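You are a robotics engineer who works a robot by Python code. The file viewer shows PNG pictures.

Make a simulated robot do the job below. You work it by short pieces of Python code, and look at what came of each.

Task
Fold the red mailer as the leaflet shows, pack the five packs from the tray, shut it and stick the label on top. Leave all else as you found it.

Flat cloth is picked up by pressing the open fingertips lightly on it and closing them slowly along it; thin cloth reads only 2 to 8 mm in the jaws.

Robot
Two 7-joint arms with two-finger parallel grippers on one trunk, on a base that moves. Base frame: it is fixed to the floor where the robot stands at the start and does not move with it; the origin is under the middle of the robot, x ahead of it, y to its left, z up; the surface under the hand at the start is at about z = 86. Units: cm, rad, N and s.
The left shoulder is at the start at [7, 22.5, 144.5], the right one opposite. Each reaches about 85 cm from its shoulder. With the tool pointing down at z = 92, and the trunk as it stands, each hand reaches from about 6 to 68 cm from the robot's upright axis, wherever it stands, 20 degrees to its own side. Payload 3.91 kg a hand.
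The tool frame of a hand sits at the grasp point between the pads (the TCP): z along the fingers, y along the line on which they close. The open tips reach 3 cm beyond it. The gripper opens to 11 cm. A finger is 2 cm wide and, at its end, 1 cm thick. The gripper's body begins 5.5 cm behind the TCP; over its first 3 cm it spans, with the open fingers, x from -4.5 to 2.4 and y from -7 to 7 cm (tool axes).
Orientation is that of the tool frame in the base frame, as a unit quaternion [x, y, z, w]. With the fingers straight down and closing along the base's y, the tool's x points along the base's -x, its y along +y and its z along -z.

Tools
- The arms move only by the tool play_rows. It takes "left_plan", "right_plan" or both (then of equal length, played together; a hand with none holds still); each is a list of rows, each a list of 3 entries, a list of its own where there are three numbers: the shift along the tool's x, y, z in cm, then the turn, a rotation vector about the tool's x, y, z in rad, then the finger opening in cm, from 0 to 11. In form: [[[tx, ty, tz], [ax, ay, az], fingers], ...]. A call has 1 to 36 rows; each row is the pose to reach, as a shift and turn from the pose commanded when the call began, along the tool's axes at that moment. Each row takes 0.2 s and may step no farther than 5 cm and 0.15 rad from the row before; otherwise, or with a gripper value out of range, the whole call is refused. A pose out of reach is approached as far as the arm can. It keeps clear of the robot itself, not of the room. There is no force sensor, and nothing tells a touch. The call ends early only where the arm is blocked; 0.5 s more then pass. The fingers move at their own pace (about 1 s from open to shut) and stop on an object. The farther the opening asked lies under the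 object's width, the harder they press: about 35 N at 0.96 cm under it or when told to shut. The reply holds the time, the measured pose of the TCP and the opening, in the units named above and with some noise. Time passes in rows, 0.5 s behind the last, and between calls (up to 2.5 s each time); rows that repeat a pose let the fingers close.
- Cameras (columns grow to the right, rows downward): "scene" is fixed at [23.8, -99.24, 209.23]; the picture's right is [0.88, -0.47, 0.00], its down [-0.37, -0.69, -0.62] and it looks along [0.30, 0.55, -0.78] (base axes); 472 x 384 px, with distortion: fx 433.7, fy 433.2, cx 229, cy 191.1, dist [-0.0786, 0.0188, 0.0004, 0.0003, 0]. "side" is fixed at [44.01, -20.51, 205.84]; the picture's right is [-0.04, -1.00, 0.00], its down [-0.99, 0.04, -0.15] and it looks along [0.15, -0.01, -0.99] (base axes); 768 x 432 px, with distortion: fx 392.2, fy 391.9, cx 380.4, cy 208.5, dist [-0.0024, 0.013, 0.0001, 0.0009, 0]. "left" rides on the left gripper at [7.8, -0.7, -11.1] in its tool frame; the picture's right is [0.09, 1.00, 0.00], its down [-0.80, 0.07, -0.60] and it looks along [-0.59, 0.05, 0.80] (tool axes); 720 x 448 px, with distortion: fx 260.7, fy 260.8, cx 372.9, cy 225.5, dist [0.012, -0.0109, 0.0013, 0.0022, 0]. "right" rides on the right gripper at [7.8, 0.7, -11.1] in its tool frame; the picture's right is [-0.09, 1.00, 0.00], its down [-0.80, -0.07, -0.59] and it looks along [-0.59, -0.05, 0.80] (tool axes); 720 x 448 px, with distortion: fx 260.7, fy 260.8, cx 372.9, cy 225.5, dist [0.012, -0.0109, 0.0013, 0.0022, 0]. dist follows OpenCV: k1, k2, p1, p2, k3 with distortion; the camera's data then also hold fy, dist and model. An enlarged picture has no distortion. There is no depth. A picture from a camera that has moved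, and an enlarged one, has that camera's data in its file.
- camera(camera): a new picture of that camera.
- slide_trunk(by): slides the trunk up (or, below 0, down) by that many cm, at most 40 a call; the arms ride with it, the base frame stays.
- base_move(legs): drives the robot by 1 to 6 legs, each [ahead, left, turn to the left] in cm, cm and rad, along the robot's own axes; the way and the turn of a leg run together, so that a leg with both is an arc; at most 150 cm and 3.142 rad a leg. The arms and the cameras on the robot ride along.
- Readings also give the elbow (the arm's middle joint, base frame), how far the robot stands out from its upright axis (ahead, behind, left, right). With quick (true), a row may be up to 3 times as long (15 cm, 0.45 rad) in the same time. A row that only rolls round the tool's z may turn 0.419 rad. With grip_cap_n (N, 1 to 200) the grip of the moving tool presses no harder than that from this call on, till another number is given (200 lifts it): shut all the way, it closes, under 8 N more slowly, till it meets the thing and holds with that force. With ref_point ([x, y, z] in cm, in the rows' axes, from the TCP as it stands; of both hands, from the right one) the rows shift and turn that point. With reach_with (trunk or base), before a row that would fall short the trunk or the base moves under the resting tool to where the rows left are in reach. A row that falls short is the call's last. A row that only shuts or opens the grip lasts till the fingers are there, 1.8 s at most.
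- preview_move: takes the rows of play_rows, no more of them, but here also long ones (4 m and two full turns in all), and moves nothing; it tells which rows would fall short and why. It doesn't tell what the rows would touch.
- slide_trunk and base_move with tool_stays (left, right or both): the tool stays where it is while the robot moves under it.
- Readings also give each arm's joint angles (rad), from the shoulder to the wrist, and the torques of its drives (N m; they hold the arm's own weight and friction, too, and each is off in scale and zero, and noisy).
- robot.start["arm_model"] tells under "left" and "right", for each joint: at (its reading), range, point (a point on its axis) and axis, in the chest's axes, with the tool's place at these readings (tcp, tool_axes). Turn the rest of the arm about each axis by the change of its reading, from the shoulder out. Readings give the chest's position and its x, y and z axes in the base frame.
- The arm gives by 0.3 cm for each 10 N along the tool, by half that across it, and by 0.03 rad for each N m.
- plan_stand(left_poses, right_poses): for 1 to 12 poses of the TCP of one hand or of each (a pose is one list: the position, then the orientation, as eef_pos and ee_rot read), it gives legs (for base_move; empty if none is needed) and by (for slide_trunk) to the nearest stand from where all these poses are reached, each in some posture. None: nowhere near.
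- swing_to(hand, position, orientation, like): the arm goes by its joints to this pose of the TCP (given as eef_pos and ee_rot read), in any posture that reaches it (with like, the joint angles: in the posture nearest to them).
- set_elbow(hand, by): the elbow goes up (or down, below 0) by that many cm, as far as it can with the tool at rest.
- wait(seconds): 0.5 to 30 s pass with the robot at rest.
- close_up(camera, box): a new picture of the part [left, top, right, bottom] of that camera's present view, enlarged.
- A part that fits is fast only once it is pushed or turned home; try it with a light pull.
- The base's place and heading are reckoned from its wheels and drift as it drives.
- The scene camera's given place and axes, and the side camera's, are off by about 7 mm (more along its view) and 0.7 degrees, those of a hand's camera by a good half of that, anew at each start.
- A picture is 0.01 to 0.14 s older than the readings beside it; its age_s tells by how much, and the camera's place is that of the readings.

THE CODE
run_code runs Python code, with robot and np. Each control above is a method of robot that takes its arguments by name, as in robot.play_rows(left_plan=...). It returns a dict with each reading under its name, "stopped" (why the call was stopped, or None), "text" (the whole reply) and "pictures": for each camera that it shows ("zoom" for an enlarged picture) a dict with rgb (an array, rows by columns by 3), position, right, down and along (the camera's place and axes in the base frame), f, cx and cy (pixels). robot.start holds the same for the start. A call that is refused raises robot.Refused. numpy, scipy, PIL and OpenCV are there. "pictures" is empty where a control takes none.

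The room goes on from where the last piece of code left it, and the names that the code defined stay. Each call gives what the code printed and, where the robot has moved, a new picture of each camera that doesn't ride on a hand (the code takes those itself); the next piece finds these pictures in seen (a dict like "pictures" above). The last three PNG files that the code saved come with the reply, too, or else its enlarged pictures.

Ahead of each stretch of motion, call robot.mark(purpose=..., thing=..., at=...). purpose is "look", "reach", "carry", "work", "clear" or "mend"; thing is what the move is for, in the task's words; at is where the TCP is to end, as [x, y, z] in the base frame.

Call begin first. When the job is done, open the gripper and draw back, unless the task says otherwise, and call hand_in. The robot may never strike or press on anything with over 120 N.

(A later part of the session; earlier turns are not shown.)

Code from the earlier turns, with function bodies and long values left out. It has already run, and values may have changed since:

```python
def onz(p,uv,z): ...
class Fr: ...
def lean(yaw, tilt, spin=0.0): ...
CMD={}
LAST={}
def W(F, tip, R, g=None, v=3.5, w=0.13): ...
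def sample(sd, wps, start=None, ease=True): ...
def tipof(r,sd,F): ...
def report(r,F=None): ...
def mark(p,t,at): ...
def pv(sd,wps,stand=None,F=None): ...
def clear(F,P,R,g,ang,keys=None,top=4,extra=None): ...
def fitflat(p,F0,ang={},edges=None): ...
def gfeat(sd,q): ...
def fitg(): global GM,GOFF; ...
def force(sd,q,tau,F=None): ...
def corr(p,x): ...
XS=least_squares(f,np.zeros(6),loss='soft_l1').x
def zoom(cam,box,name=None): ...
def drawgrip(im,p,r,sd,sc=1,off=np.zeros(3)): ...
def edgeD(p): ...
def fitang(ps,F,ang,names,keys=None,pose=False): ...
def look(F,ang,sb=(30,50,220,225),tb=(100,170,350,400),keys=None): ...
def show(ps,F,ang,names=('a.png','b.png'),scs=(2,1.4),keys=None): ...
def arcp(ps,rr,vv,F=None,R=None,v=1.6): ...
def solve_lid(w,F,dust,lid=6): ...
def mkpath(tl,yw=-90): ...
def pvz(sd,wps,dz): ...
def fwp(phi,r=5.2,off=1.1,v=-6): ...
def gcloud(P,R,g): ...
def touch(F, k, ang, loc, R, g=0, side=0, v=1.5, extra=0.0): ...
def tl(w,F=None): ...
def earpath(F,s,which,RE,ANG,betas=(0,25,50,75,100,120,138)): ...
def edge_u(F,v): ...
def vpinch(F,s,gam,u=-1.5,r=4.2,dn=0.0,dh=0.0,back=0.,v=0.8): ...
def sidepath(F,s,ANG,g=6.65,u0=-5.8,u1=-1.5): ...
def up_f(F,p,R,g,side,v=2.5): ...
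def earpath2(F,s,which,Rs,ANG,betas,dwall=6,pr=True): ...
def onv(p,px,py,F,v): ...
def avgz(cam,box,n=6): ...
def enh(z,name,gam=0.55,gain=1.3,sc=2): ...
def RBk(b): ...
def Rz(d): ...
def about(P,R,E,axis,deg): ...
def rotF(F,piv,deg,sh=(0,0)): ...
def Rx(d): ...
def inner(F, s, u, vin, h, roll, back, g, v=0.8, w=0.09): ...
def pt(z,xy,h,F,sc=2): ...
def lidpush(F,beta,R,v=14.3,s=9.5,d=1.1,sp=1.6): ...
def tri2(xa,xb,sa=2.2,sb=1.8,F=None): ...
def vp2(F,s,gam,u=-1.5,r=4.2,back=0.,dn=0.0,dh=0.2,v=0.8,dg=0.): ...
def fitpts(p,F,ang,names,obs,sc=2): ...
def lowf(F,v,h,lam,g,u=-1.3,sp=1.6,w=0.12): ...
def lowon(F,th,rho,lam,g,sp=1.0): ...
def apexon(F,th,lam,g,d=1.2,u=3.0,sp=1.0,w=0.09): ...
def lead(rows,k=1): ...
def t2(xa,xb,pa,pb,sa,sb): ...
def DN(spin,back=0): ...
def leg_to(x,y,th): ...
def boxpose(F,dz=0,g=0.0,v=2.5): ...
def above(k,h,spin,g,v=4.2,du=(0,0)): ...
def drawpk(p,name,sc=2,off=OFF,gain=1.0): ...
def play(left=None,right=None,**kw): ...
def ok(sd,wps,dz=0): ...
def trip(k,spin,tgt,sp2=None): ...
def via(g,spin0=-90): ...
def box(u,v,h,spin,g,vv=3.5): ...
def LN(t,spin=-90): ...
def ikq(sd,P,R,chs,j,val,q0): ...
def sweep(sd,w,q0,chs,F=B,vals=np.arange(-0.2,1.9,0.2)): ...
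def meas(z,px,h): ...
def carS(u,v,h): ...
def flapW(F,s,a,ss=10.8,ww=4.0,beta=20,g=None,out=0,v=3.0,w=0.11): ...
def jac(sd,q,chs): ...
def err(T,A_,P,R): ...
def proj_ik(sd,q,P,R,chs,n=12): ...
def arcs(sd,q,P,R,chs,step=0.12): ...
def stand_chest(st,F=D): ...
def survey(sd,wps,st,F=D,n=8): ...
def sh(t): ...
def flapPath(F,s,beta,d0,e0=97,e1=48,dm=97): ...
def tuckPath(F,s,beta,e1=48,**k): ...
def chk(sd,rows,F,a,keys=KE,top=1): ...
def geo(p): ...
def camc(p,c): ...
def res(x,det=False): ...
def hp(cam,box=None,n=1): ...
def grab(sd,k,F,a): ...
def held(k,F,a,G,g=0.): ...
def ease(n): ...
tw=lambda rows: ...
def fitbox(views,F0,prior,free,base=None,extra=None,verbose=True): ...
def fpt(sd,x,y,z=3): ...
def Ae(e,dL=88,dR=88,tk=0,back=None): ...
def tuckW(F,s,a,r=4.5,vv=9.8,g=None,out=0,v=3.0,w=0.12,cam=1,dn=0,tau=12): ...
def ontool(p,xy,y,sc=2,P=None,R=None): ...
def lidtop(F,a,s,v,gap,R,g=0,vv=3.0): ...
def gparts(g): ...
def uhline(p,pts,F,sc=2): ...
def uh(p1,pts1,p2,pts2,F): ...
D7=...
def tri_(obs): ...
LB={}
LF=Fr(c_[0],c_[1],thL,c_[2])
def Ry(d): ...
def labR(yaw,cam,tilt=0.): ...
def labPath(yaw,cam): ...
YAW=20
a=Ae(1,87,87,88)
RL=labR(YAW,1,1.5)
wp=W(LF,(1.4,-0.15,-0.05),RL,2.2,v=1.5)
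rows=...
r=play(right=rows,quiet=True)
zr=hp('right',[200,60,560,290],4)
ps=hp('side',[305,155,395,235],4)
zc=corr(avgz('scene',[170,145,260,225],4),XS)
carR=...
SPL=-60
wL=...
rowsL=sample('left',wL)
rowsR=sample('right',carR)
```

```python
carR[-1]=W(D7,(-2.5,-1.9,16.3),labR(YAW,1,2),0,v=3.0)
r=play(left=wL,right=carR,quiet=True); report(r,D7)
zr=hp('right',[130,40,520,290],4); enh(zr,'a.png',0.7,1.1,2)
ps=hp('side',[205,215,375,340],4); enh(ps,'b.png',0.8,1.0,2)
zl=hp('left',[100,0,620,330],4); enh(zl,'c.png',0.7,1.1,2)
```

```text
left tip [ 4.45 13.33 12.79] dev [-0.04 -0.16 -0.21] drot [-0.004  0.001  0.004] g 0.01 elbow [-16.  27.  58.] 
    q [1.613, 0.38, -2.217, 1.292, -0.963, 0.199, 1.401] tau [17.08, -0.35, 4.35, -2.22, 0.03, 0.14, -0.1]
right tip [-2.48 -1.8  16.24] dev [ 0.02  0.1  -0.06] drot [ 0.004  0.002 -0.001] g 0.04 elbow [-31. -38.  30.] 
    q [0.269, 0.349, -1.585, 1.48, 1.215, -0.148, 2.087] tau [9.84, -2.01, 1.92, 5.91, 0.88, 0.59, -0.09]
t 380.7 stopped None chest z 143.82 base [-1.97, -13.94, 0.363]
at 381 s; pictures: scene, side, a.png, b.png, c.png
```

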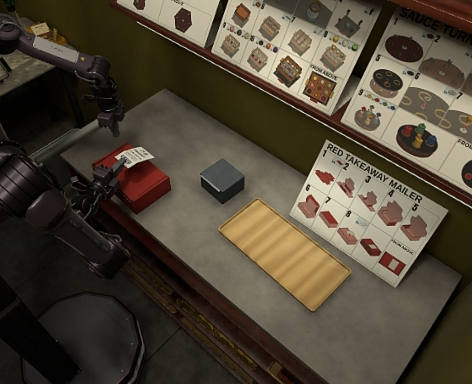

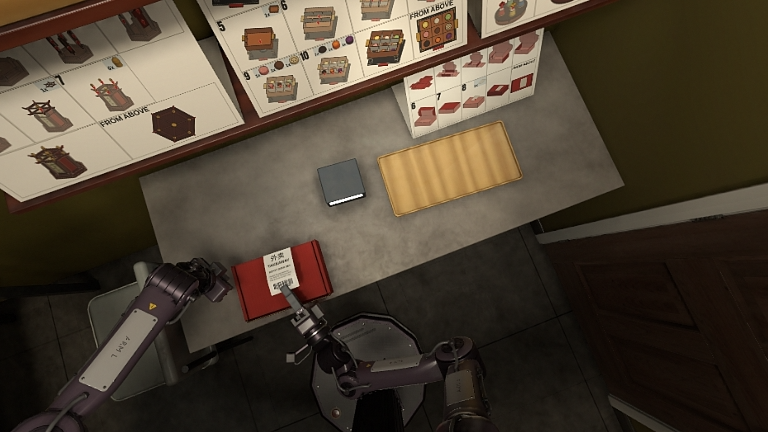

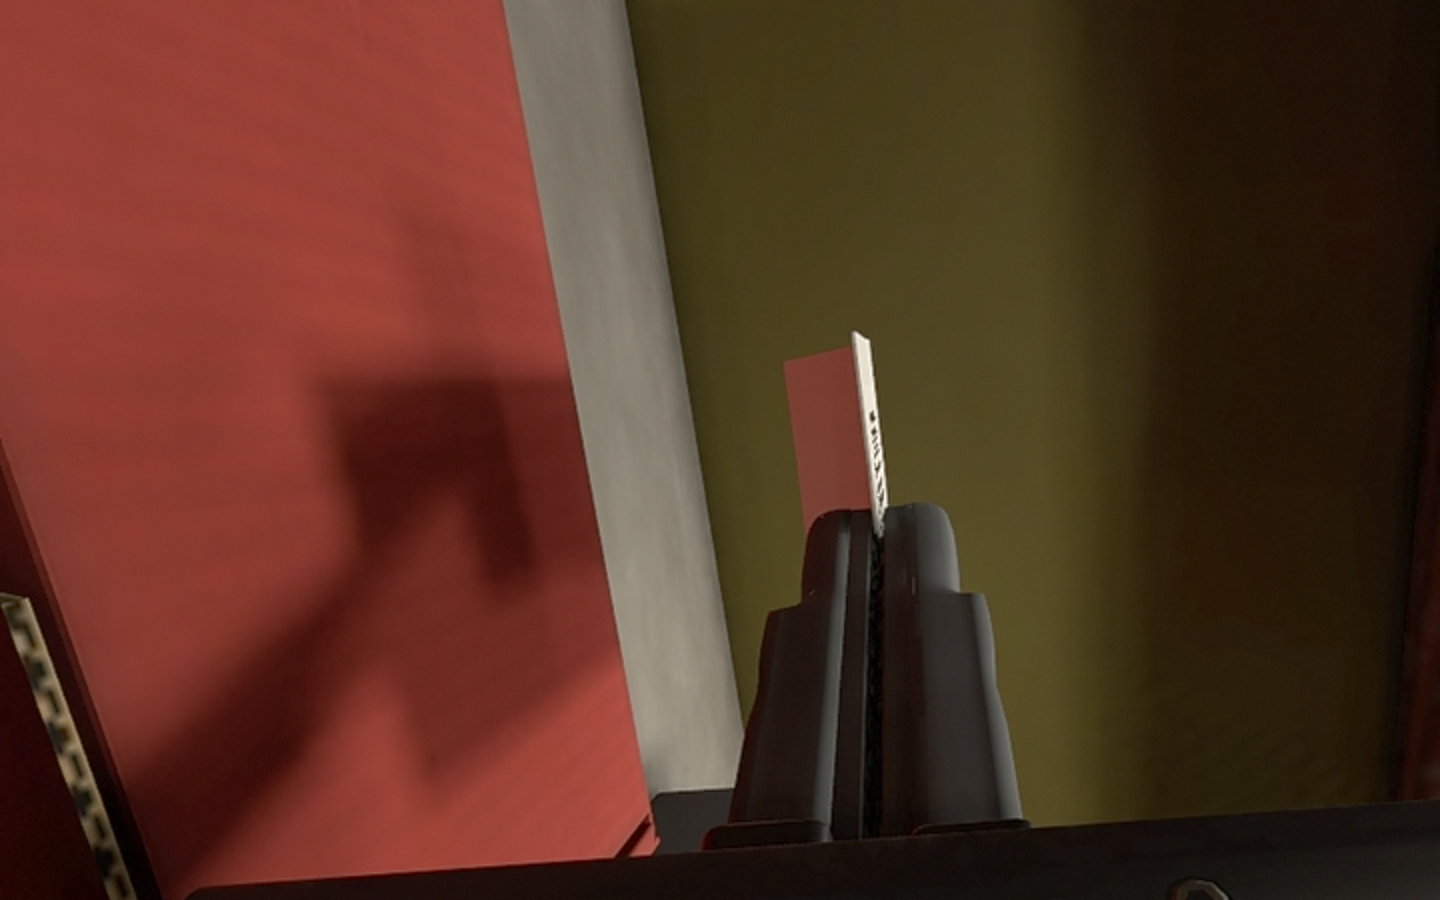

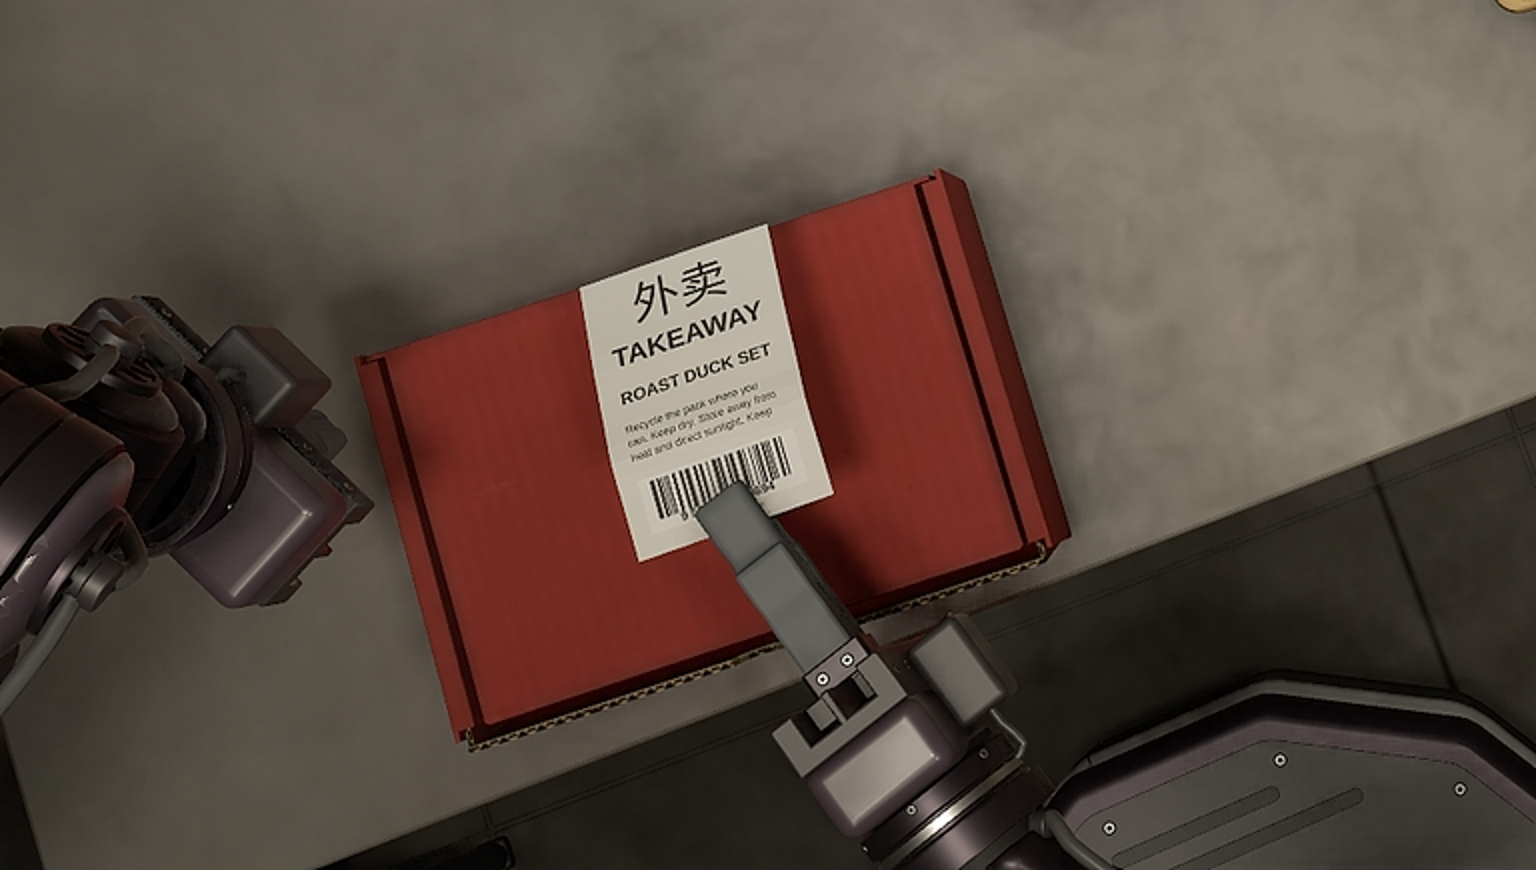

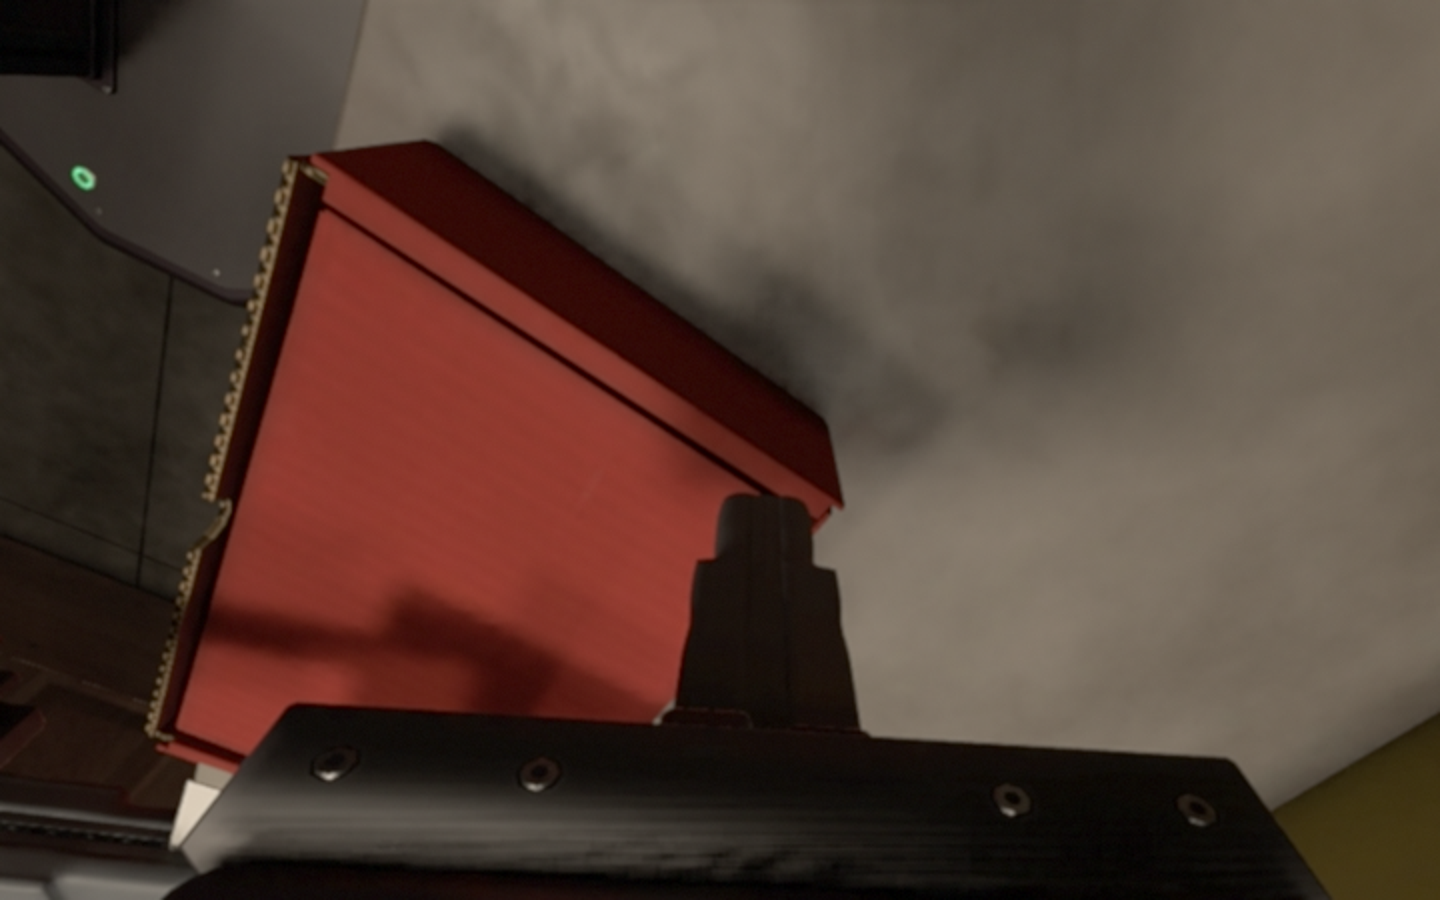

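```python
p8,D8=fitbox([(zl,{'tLf':(308,155),'tLr':(844,505),'fwL':(291,160),'bLf':(433,140),'bLr':(826,420),'fwR':(150,734),'lidL':(322,208)},2,4),
 (ps,{'tLr':(355,358),'tRr':(941,168),'tLf':(456,741),'tRf':(1057,543),'hL':(386,353),'hR':(916,182),'lidL':(486,724),'lidR':(1022,544),'fwL':(470,749),'fwR':(1046,558)},2,2.5)],
 D7,dict(e=0,ub=7.7,uf=-8.4,sl=15.3),dict(du=1,dv=1,yaw=2,dz=.1,uf=.5,ub=.5,e=3,sl=.2))
for k,(s_,r_) in {'nl':((639,561),(853,333)),'fl':((579,289),(784,361))}.items():
    X,e=tri_([(ps,s_,2),(zr,r_,2)]); print(k,D8.l(X).round(2),round(e,2)); LB[k]=X
for k,xy,kk in (('nr',(833,493),'nl'),('fr',(767,224),'fl')):
    X=onz(ps,((xy[0]+.5)/2-.5,(xy[1]+.5)/2-.5),LB[kk][2]); print(k,D8.l(X).round(2))
print(tipof(LAST['r'],'right',D8))
zc=corr(avgz('scene',[105,135,175,190],4),XS); enh(zc,'a.png',0.9,1.0,2.5)
zq=avgz('side',[490,55,550,105],4); enh(zq,'b.png',0.9,1.0,1.5)
zq2=avgz('scene',[325,215,420,285],4); enh(zq2,'c.png',0.9,1.0,2.5)
```

```text
{'tLf': [4.0, -1.0], 'tLr': [-0.0, 2.0], 'fwL': [-1.0, -1.0], 'bLf': [-1.0, -2.0], 'bLr': [1.0, -1.0], 'fwR': [-2.0, 3.0], 'lidL': [-2.0, 4.0]}
{'tLr': [2.0, 0.0], 'tRr': [-1.0, 1.0], 'tLf': [2.0, -1.0], 'tRf': [-5.0, 1.0], 'hL': [-2.0, 1.0], 'hR': [-1.0, -0.0], 'lidL': [3.0, -3.0], 'lidR': [-1.0, 1.0], 'fwL': [3.0, -1.0], 'fwR': [-1.0, -0.0]}
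{'du': (-0.21, 0.18), 'dv': (0.49, 0.18), 'yaw': (0.09, 0.23), 'dz': (-0.01, 0.09), 'uf': (-8.38, 0.07), 'ub': (7.74, 0.09), 'e': (-1.51, 0.93), 'sl': (15.36, 0.11)}
nl [-3.61  1.23 16.31] 0.01
fl [ 7.12  1.45 13.44] 0.03
nr [-3.48 -6.31 16.31]
fr [ 7.26 -6.14 13.44]
[-2.2746615  -2.29220544 16.24957126]
at 381 s; pictures: a.png, b.png, c.png
```

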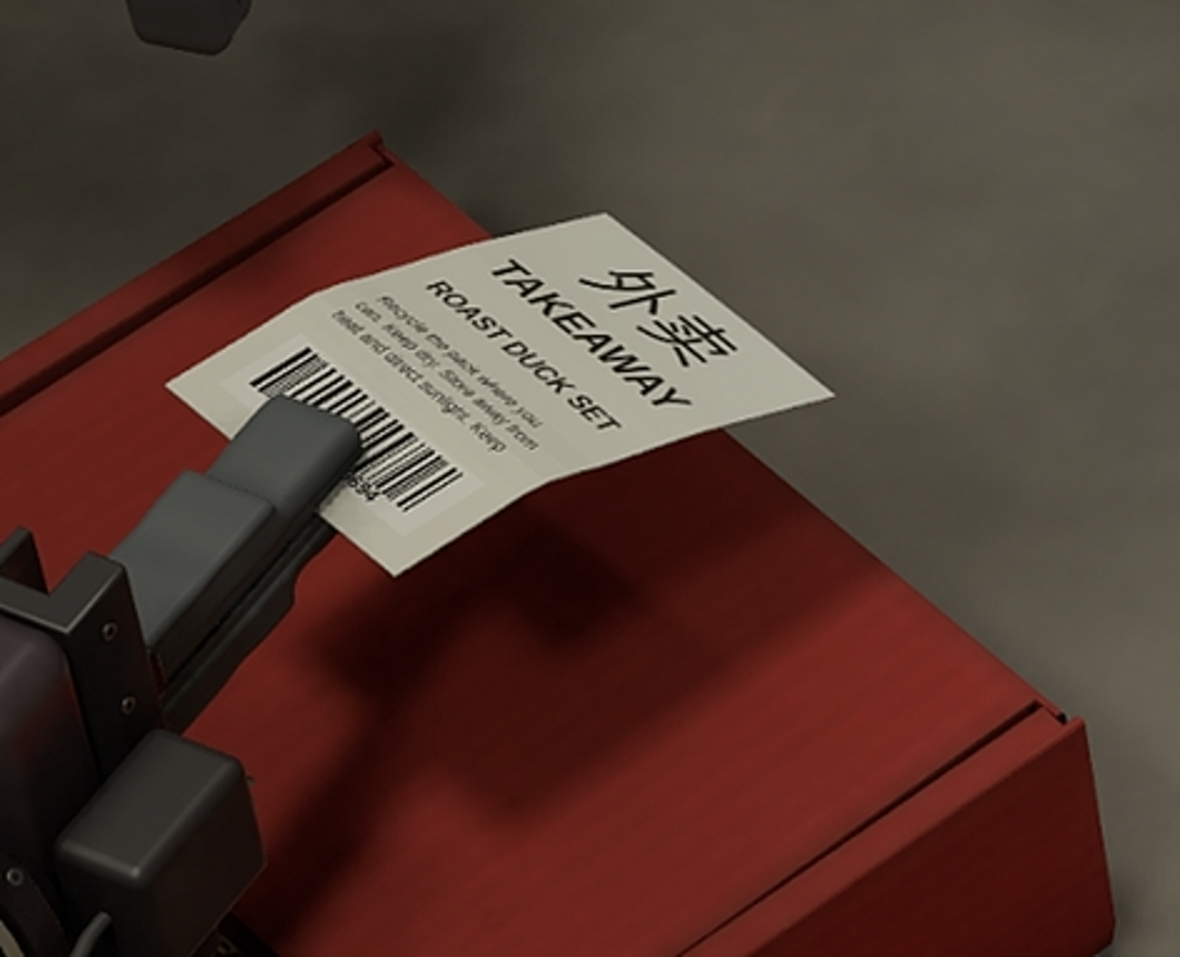

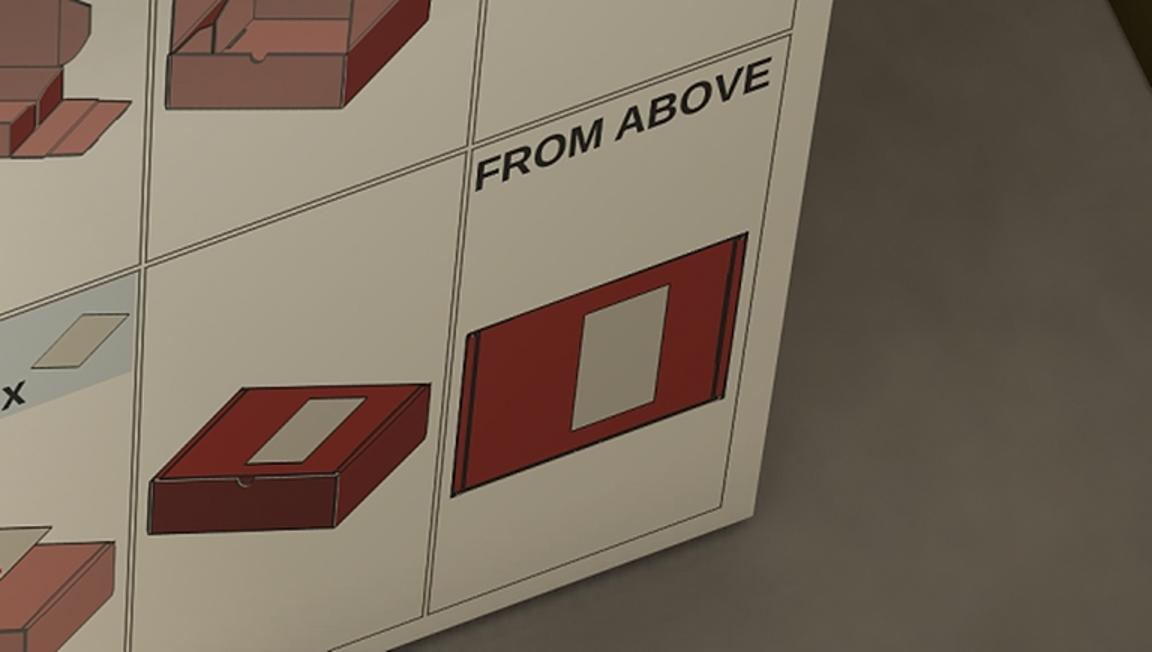

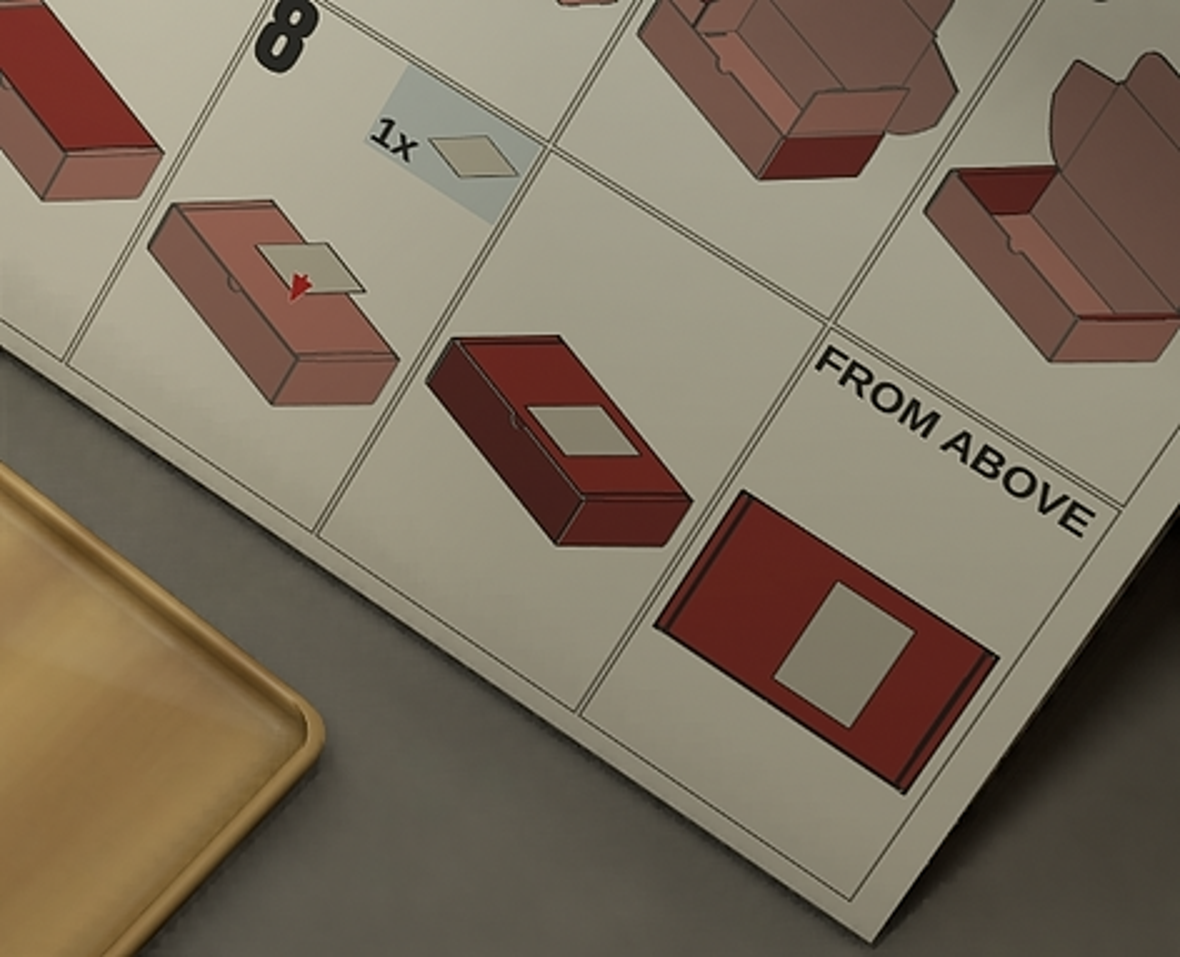

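```python
print(CMD)
report(LAST['r'],D8)
```

```text
{'left': [array([ 43.48700248,  22.05689161, 102.13931627]), array([[-7.20623526e-01,  6.93326571e-01,  8.22292765e-17],
       [ 6.93326571e-01,  7.20623526e-01, -9.29827169e-17],
       [-1.23723739e-16, -9.99379101e-18, -1.00000000e+00]]), 0.0], 'right': [array([ 38.61180695,   3.55206796, 102.53770066]), array([[-0.58908057,  0.0335297 ,  0.80737838],
       [ 0.80798614,  0.00968164,  0.58912194],
       [ 0.01193633,  0.99939083, -0.0327948 ]]), 0.0]}
left tip [ 4.69 12.83 12.8 ] dev [-0.04 -0.16 -0.21] drot [-0.004  0.001  0.004] g 0.01 elbow [-16.  27.  58.] 
    q [1.613, 0.38, -2.217, 1.292, -0.963, 0.199, 1.401] tau [17.08, -0.35, 4.35, -2.22, 0.03, 0.14, -0.1]
right tip [-2.27 -2.29 16.25] dev [ 0.02  0.1  -0.06] drot [ 0.004  0.002 -0.001] g 0.04 elbow [-31. -38.  30.] 
    q [0.269, 0.349, -1.585, 1.48, 1.215, -0.148, 2.087] tau [9.84, -2.01, 1.92, 5.91, 0.88, 0.59, -0.09]
t 380.7 stopped None chest z 143.82 base [-1.97, -13.94, 0.363]
at 381 s; pictures: none, as the robot has not moved
```

```python
zs=hp('side',[205,215,375,340],4); enh(zs,'s.png',0.8,1.1,1)
zc=corr(avgz('scene',[100,135,180,215],4),XS); enh(zc,'c.png',0.8,1.1,1)
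zr=hp('right'); enh(zr,'r.png',0.8,1.1,1.5)
print(zs['rgb'].shape, zc['rgb'].shape)
```

```text
(435, 768, 3) (383, 472, 3)
at 381 s; pictures: s.png, c.png, r.png
```

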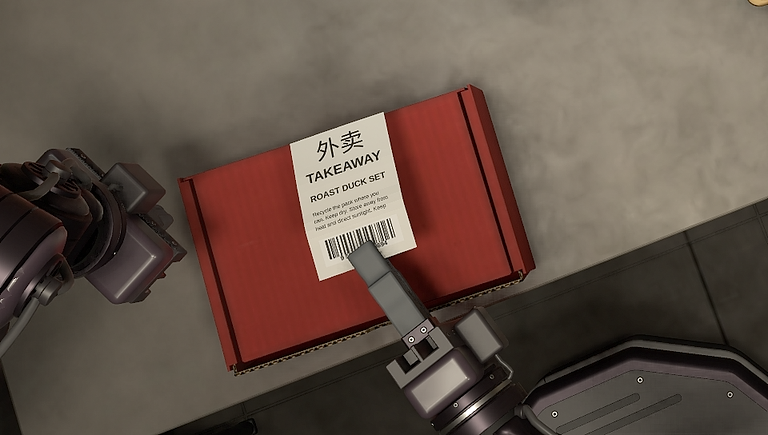

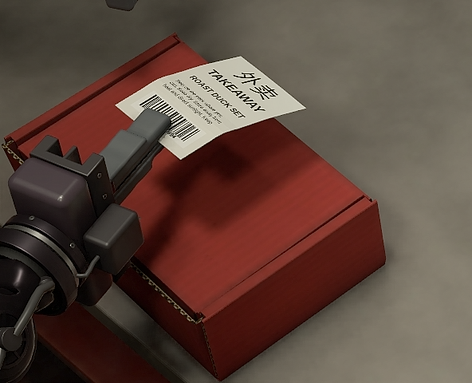

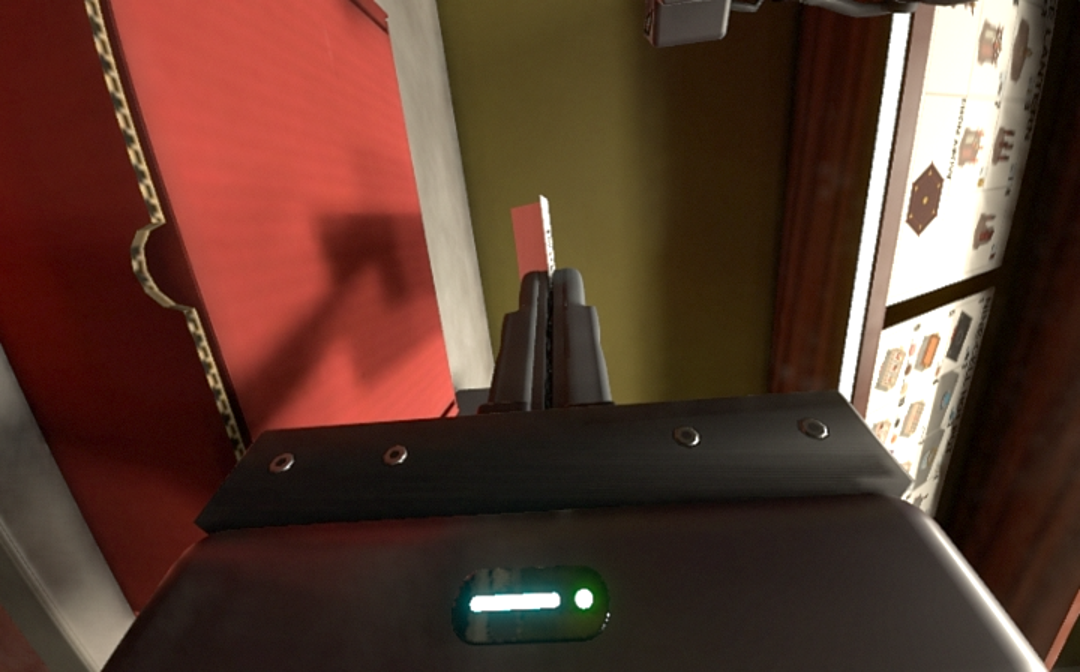

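```python
print(a)
RL=labR(19,1,6)
wr=[W(D8,(-3.55,-1.75,11.6),RL,0,v=2.0),W(D8,(-4.05,-1.75,9.1),RL,0,v=0.9)]
rows_r=sample('right',wr); print(len(rows_r))
print(chk('right',rows_r,D8,a))
for i in (len(rows_r)-4,len(rows_r)-1):
    print(clear(D8,*rows_r[i],a,top=6))
RLf=DN(-60)
wl=[W(D8,(4.4,2.5,12.8),RLf,0,v=2.5),W(D8,(4.3,-1.9,10.6),RLf,0,v=1.6)]
rows_l=sample('left',wl); print(len(rows_l)); print(chk('left',rows_l,D8,a))
print(ok('right',wr), ok('left',wl))
from scipy.spatial import cKDTree
def hh(rl,rr): 
    return round(cKDTree(gcloud(*rl)).query(gcloud(*rr))[0].min(),1)
print(hh(rows_l[-1],rows_r[-1]))
w2=W(D8,(4.3,-1.9,7.0),RLf,0); print(hh((w2['P'],w2['R'],0),rows_r[-1]))
w2=W(D8,(-3.6,-1.9,7.0),RLf,0); print(hh((w2['P'],w2['R'],0),rows_r[-1]))
print(D8.R.T@CMD['right'][1], RL)
```

```text
{'back': 91.6, 'lid': 87.4, 'dustL': 87, 'bearL': 90, 'bearR': 90, 'front': 85.6, 'fearR': 90, 'outR': 90, 'brR': 90, 'inR': 90, 'fearL': 90, 'dustR': 87, 'tuck': 88, 'outL': 90, 'brL': 90, 'inL': 90}
7
(((0.2, 'lid', 'fin-'), 6), 'low', np.float64(3.1))
[(2.1, 'lid', 'fin-'), (2.2, 'tuck', 'fin-'), (2.4, 'lid', 'tip-'), (2.8, 'front', 'fin-'), (2.8, 'lid', 'car-'), (2.8, 'tuck', 'car-')]
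[(0.2, 'lid', 'fin-'), (0.3, 'tuck', 'fin-'), (0.4, 'lid', 'tip-'), (0.8, 'front', 'fin-'), (1.2, 'tuck', 'tip-'), (1.4, 'lid', 'tip+')]
9
(((3.1, 'lid', 'tip+'), 8), 'low', np.float64(10.6))
True True
6.7
5.5
0.5
[[-3.40406684e-01  3.48994577e-02  9.39630415e-01]
 [ 9.40202539e-01 -5.21705823e-05  3.40615889e-01]
 [ 1.19363309e-02  9.99390827e-01 -3.27947995e-02]] [[-0.32378466  0.10452846  0.94033893]
 [ 0.94551858  0.          0.32556815]
 [ 0.03403114  0.9945219  -0.0988336 ]]
at 381 s; pictures: scene, side
```

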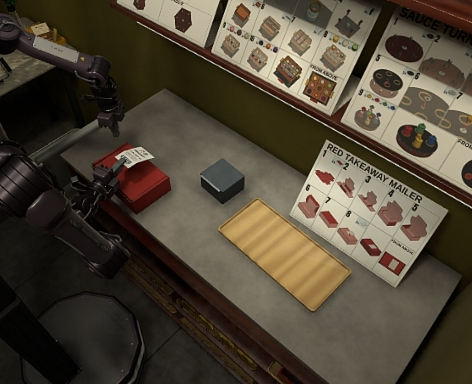

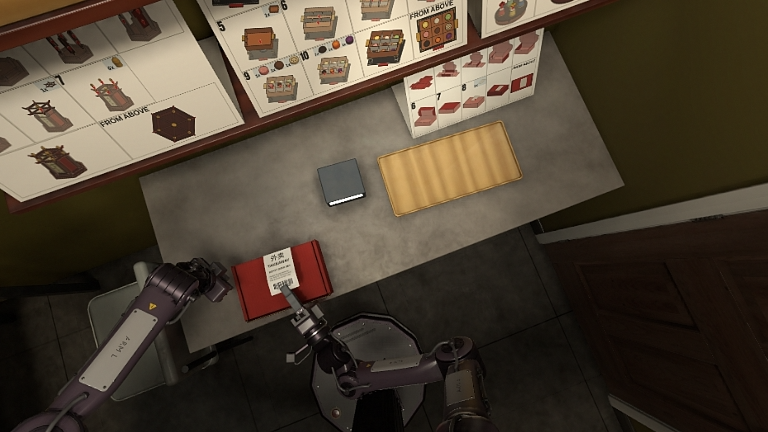

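```python
z1=avgz('scene',[345,222,415,292],4); enh(z1,'l1.png',1,1,2)
z2=avgz('side',[470,60,550,115],4); enh(z2,'l2.png',1,1,1.3)
```

```text
at 381 s; pictures: l1.png, l2.png
```

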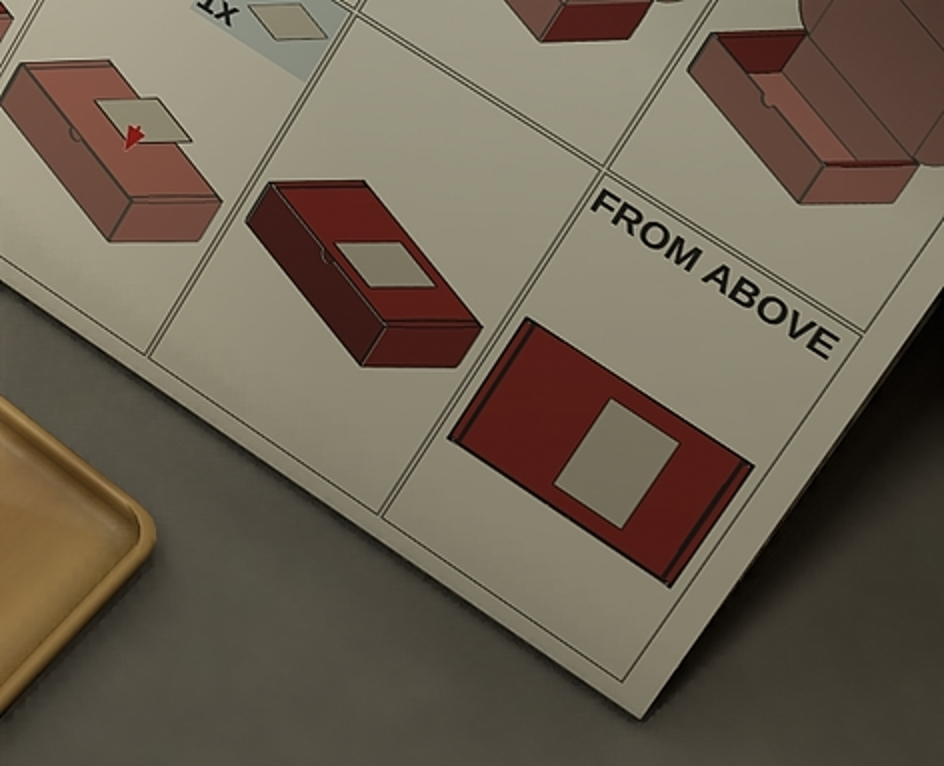

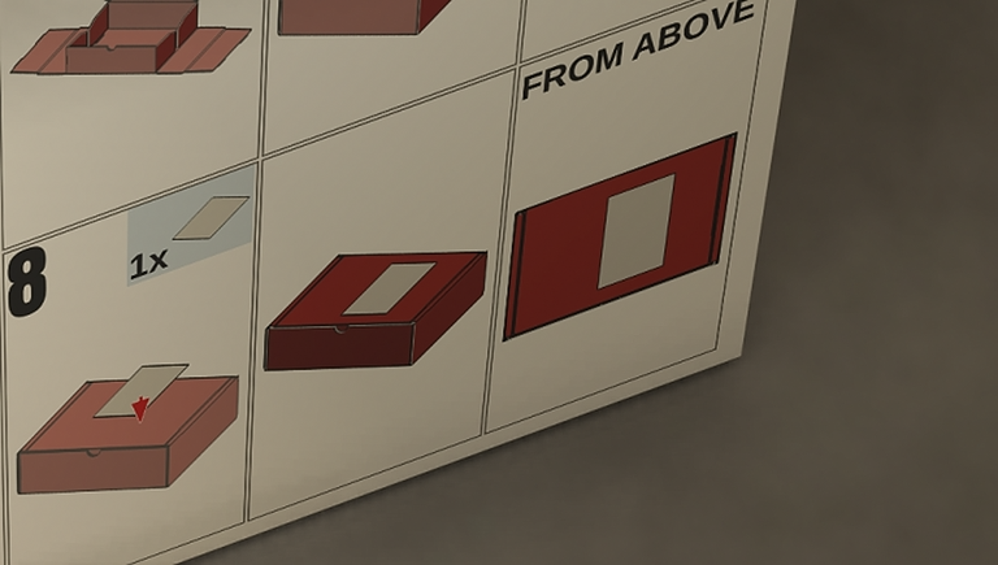

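```python
RL=labR(19,1,6)
wr=[W(D8,(-3.5,-1.72,11.7),RL,0,v=1.6),W(D8,(-4.05,-1.72,9.2),RL,0,v=0.8)]
rows_r=sample('right',wr)
RLf=DN(-60)
wl=[W(D8,(4.4,2.5,12.8),RLf,0,v=2.2),W(D8,(4.3,-1.7,10.6),RLf,0,v=1.4)]
rows_l=sample('left',wl); print(len(rows_r),len(rows_l))
mark('carry','label',wr[-1])
r=play(left=rows_l,right=rows_r,quiet=True)
report(r,D8)
for s in ('left','right'): print(s,force(s,r[s+'_joint angles'],r[s+'_joint torques'],D8))
zs=hp('side',[205,215,375,340],4); enh(zs,'s.png',0.8,1.1,1)
zc=corr(avgz('scene',[100,135,180,215],4),XS); enh(zc,'c.png',0.8,1.1,2)
zl=hp('left'); enh(zl,'l.png',0.8,1.1,1.5)
```

```text
8 10
left tip [ 4.23 -1.7  10.47] dev [-0.07  0.02 -0.13] drot [-0.007  0.001  0.   ] g 0.01 elbow [-14.  16.  54.] 
    q [1.491, 0.03, -2.142, 1.079, -1.012, 0.183, 1.567] tau [17.6, -0.35, 4.0, -1.68, 0.03, 0.06, -0.09]
right tip [-4.02 -1.59  9.14] dev [ 0.03  0.12 -0.05] drot [-0.001  0.005  0.003] g 0.04 elbow [-34. -35.  29.] 
    q [0.197, 0.229, -1.567, 1.215, 1.192, -0.101, 2.222] tau [8.27, -3.05, 1.32, 5.27, 1.1, 0.55, -0.09]
t 383.5 stopped None chest z 143.9 base [-1.97, -13.94, 0.363]
left [ 0.2 -0.4 -1.7]
right [-0.3  0.5 -1.3]
at 384 s; pictures: scene, side, s.png, c.png, l.png
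```

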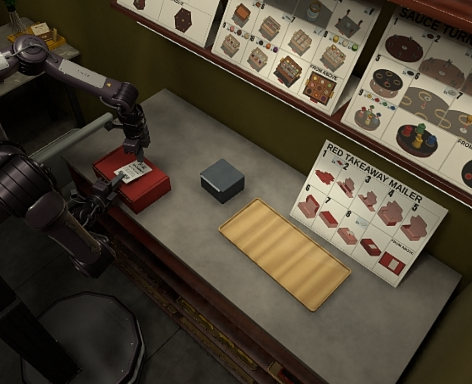

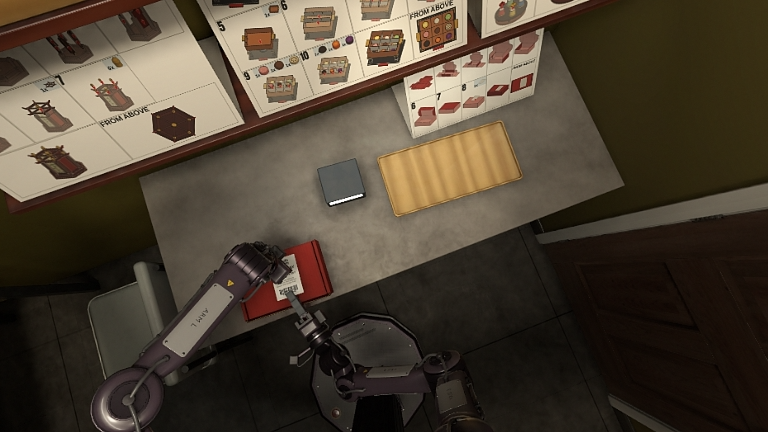

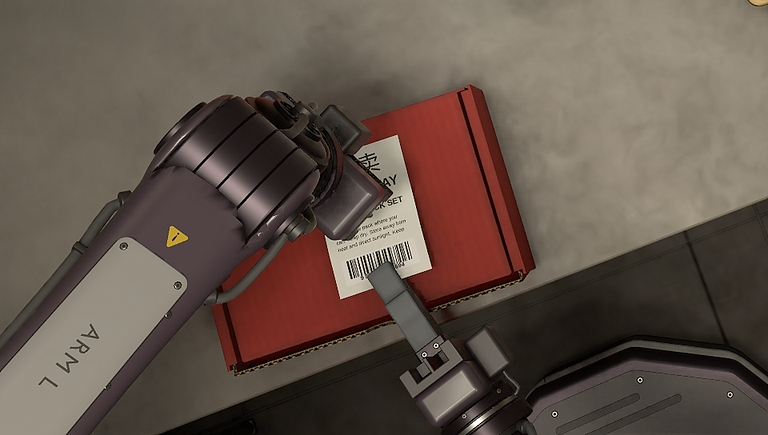

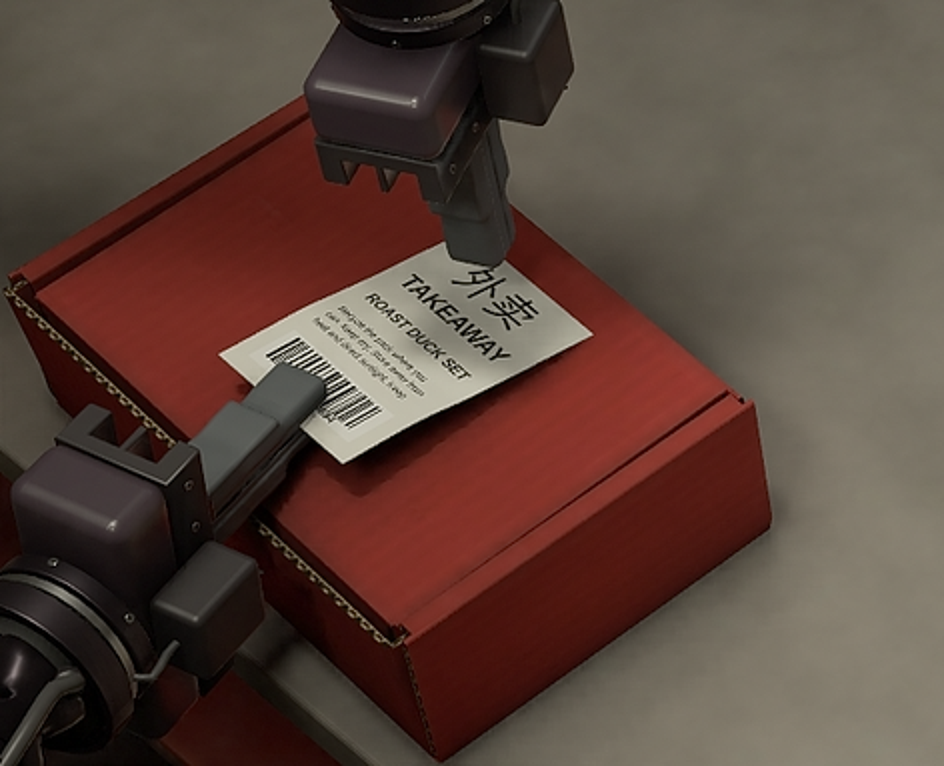

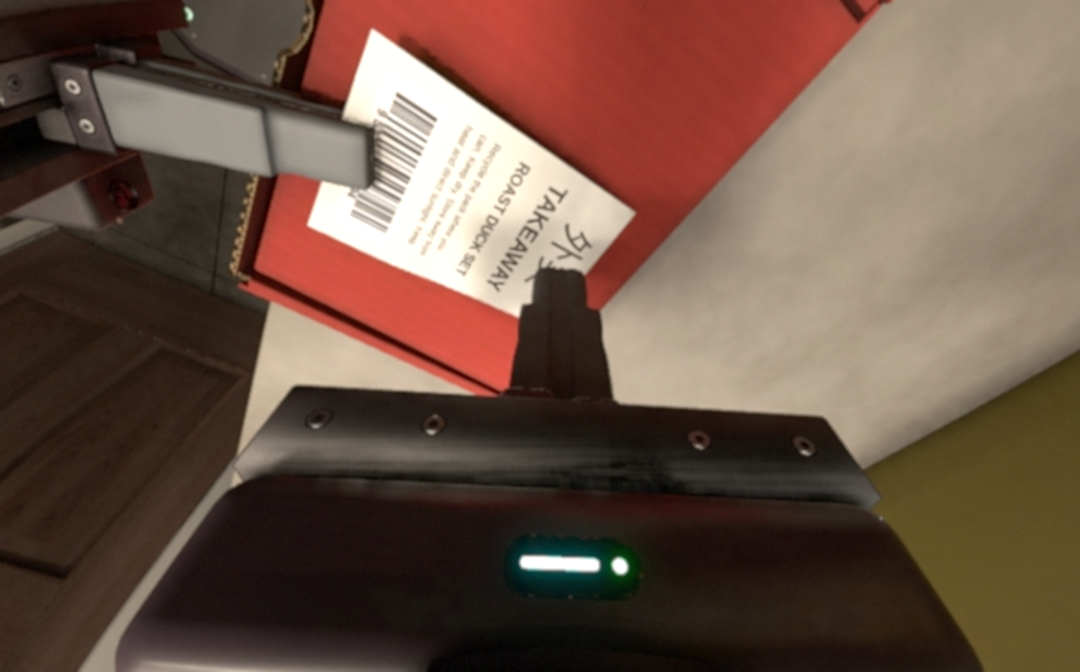

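```python
for n,o in dict(nearL=[(zs,(339,299),1),(zc,(219,354),2),(zl,(371,29),1.5)],nearR=[(zs,(431,267),1),(zc,(343,464),2),(zl,(307,225),1.5)],farR=[(zs,(397,134),1),(zc,(594,335),2)]).items():
    X,e=tri_(o); print(n,D8.l(X).round(2),round(e,2))
print('farL',D8.l(onz(zl,(636/1.5,213/1.5),D8.w((0,0,7.4))[2])).round(2))
```

```text
nearL [-5.46  1.98  9.01] 0.27
nearR [-5.41 -5.58  9.08] 0.32
farR [ 5.94 -5.19  6.4 ] 0.13
farL [5.72 1.87 7.4 ]
at 384 s; pictures: none, as the robot has not moved
```

```python
zz=D8.w((0,0,7.4))[2]
print(D8.l(onz(zs,(397,134),zz)).round(2),D8.l(onz(zc,(594/2,335/2),zz)).round(2))
for n,o in dict(backR=[(zs,(482,89),1),(zc,(753,403),2)],lidR=[(zs,(459,91),1),(zc,(729,389),2)],frontR=[(zs,(529,270),1),(zc,(410,633),2)]).items():
    X,e=tri_(o); print(n,D8.l(X).round(2),round(e,2))
z2=hp('side',[265,240,315,280],4); enh(z2,'s.png',0.8,1.1,1)
z3=hp('right',[200,60,460,260],3); enh(z3,'r.png',0.8,1.1,1.3)
```

```text
[ 5.94 -5.46  7.4 ] [ 5.36 -5.94  7.4 ]
backR [  7.18 -13.18   7.96] 0.06
lidR [  7.7  -11.1    6.65] 0.15
frontR [ -8.02 -12.44   7.42] 0.2
at 384 s; pictures: s.png, r.png
```

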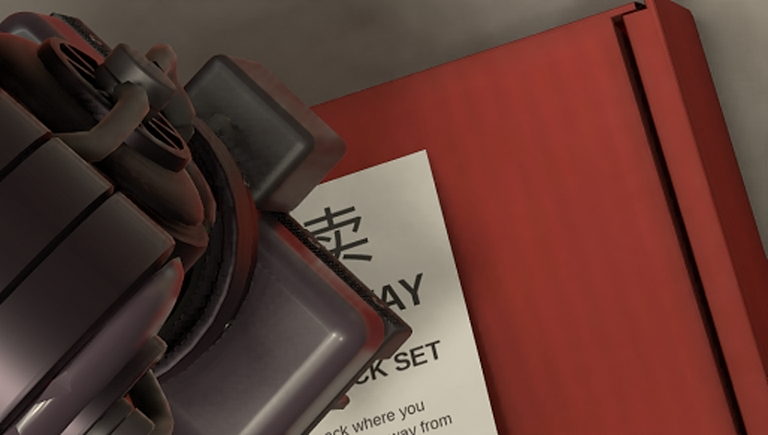

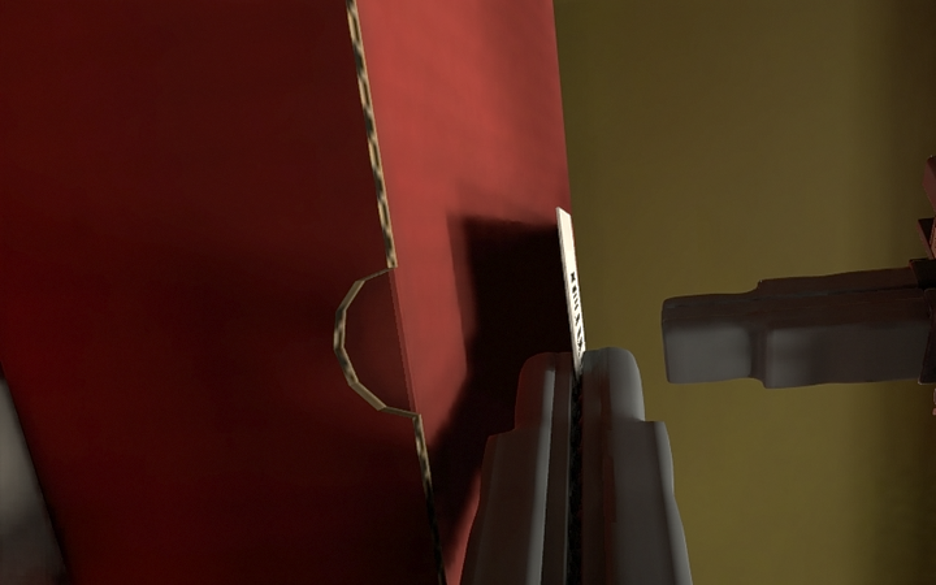

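```python
wl=[W(D8,(4.2,-1.8,7.9),RLf,0,v=1.4),W(D8,(4.2,-1.8,6.85),RLf,0,v=0.45)]
mark('work','label',wl[-1])
r=play(left=wl,quiet=True)
report(r,D8)
for s in ('left','right'): print(s,force(s,r[s+'_joint angles'],r[s+'_joint torques'],D8))
zc=corr(avgz('scene',[100,135,180,215],4),XS); enh(zc,'c.png',0.8,1.1,2)
zl=hp('left'); enh(zl,'l.png',0.8,1.1,1.5)
```

```text
left tip [ 4.31 -1.85  7.31] dev [ 0.09 -0.04  0.46] drot [-0.002 -0.009  0.   ] g 0.01 elbow [-14.  15.  52.] 
    q [1.415, -0.014, -2.166, 0.979, -0.976, 0.171, 1.538] tau [10.87, -1.04, 1.74, -1.49, 0.57, -0.3, -0.05]
right tip [-3.98 -1.6   9.13] dev [ 0.07  0.11 -0.06] drot [-0.001  0.005  0.003] g 0.04 elbow [-34. -35.  29.] 
    q [0.199, 0.229, -1.566, 1.21, 1.187, -0.103, 2.225] tau [7.38, -4.06, 0.93, 5.31, 0.98, 0.71, -0.09]
t 385.0 stopped None chest z 143.91 base [-1.97, -13.94, 0.363]
left [  2.1  -2.4 -17.3]
right [-1.6  1.4 -0.9]
at 385 s; pictures: scene, side, c.png, l.png
```

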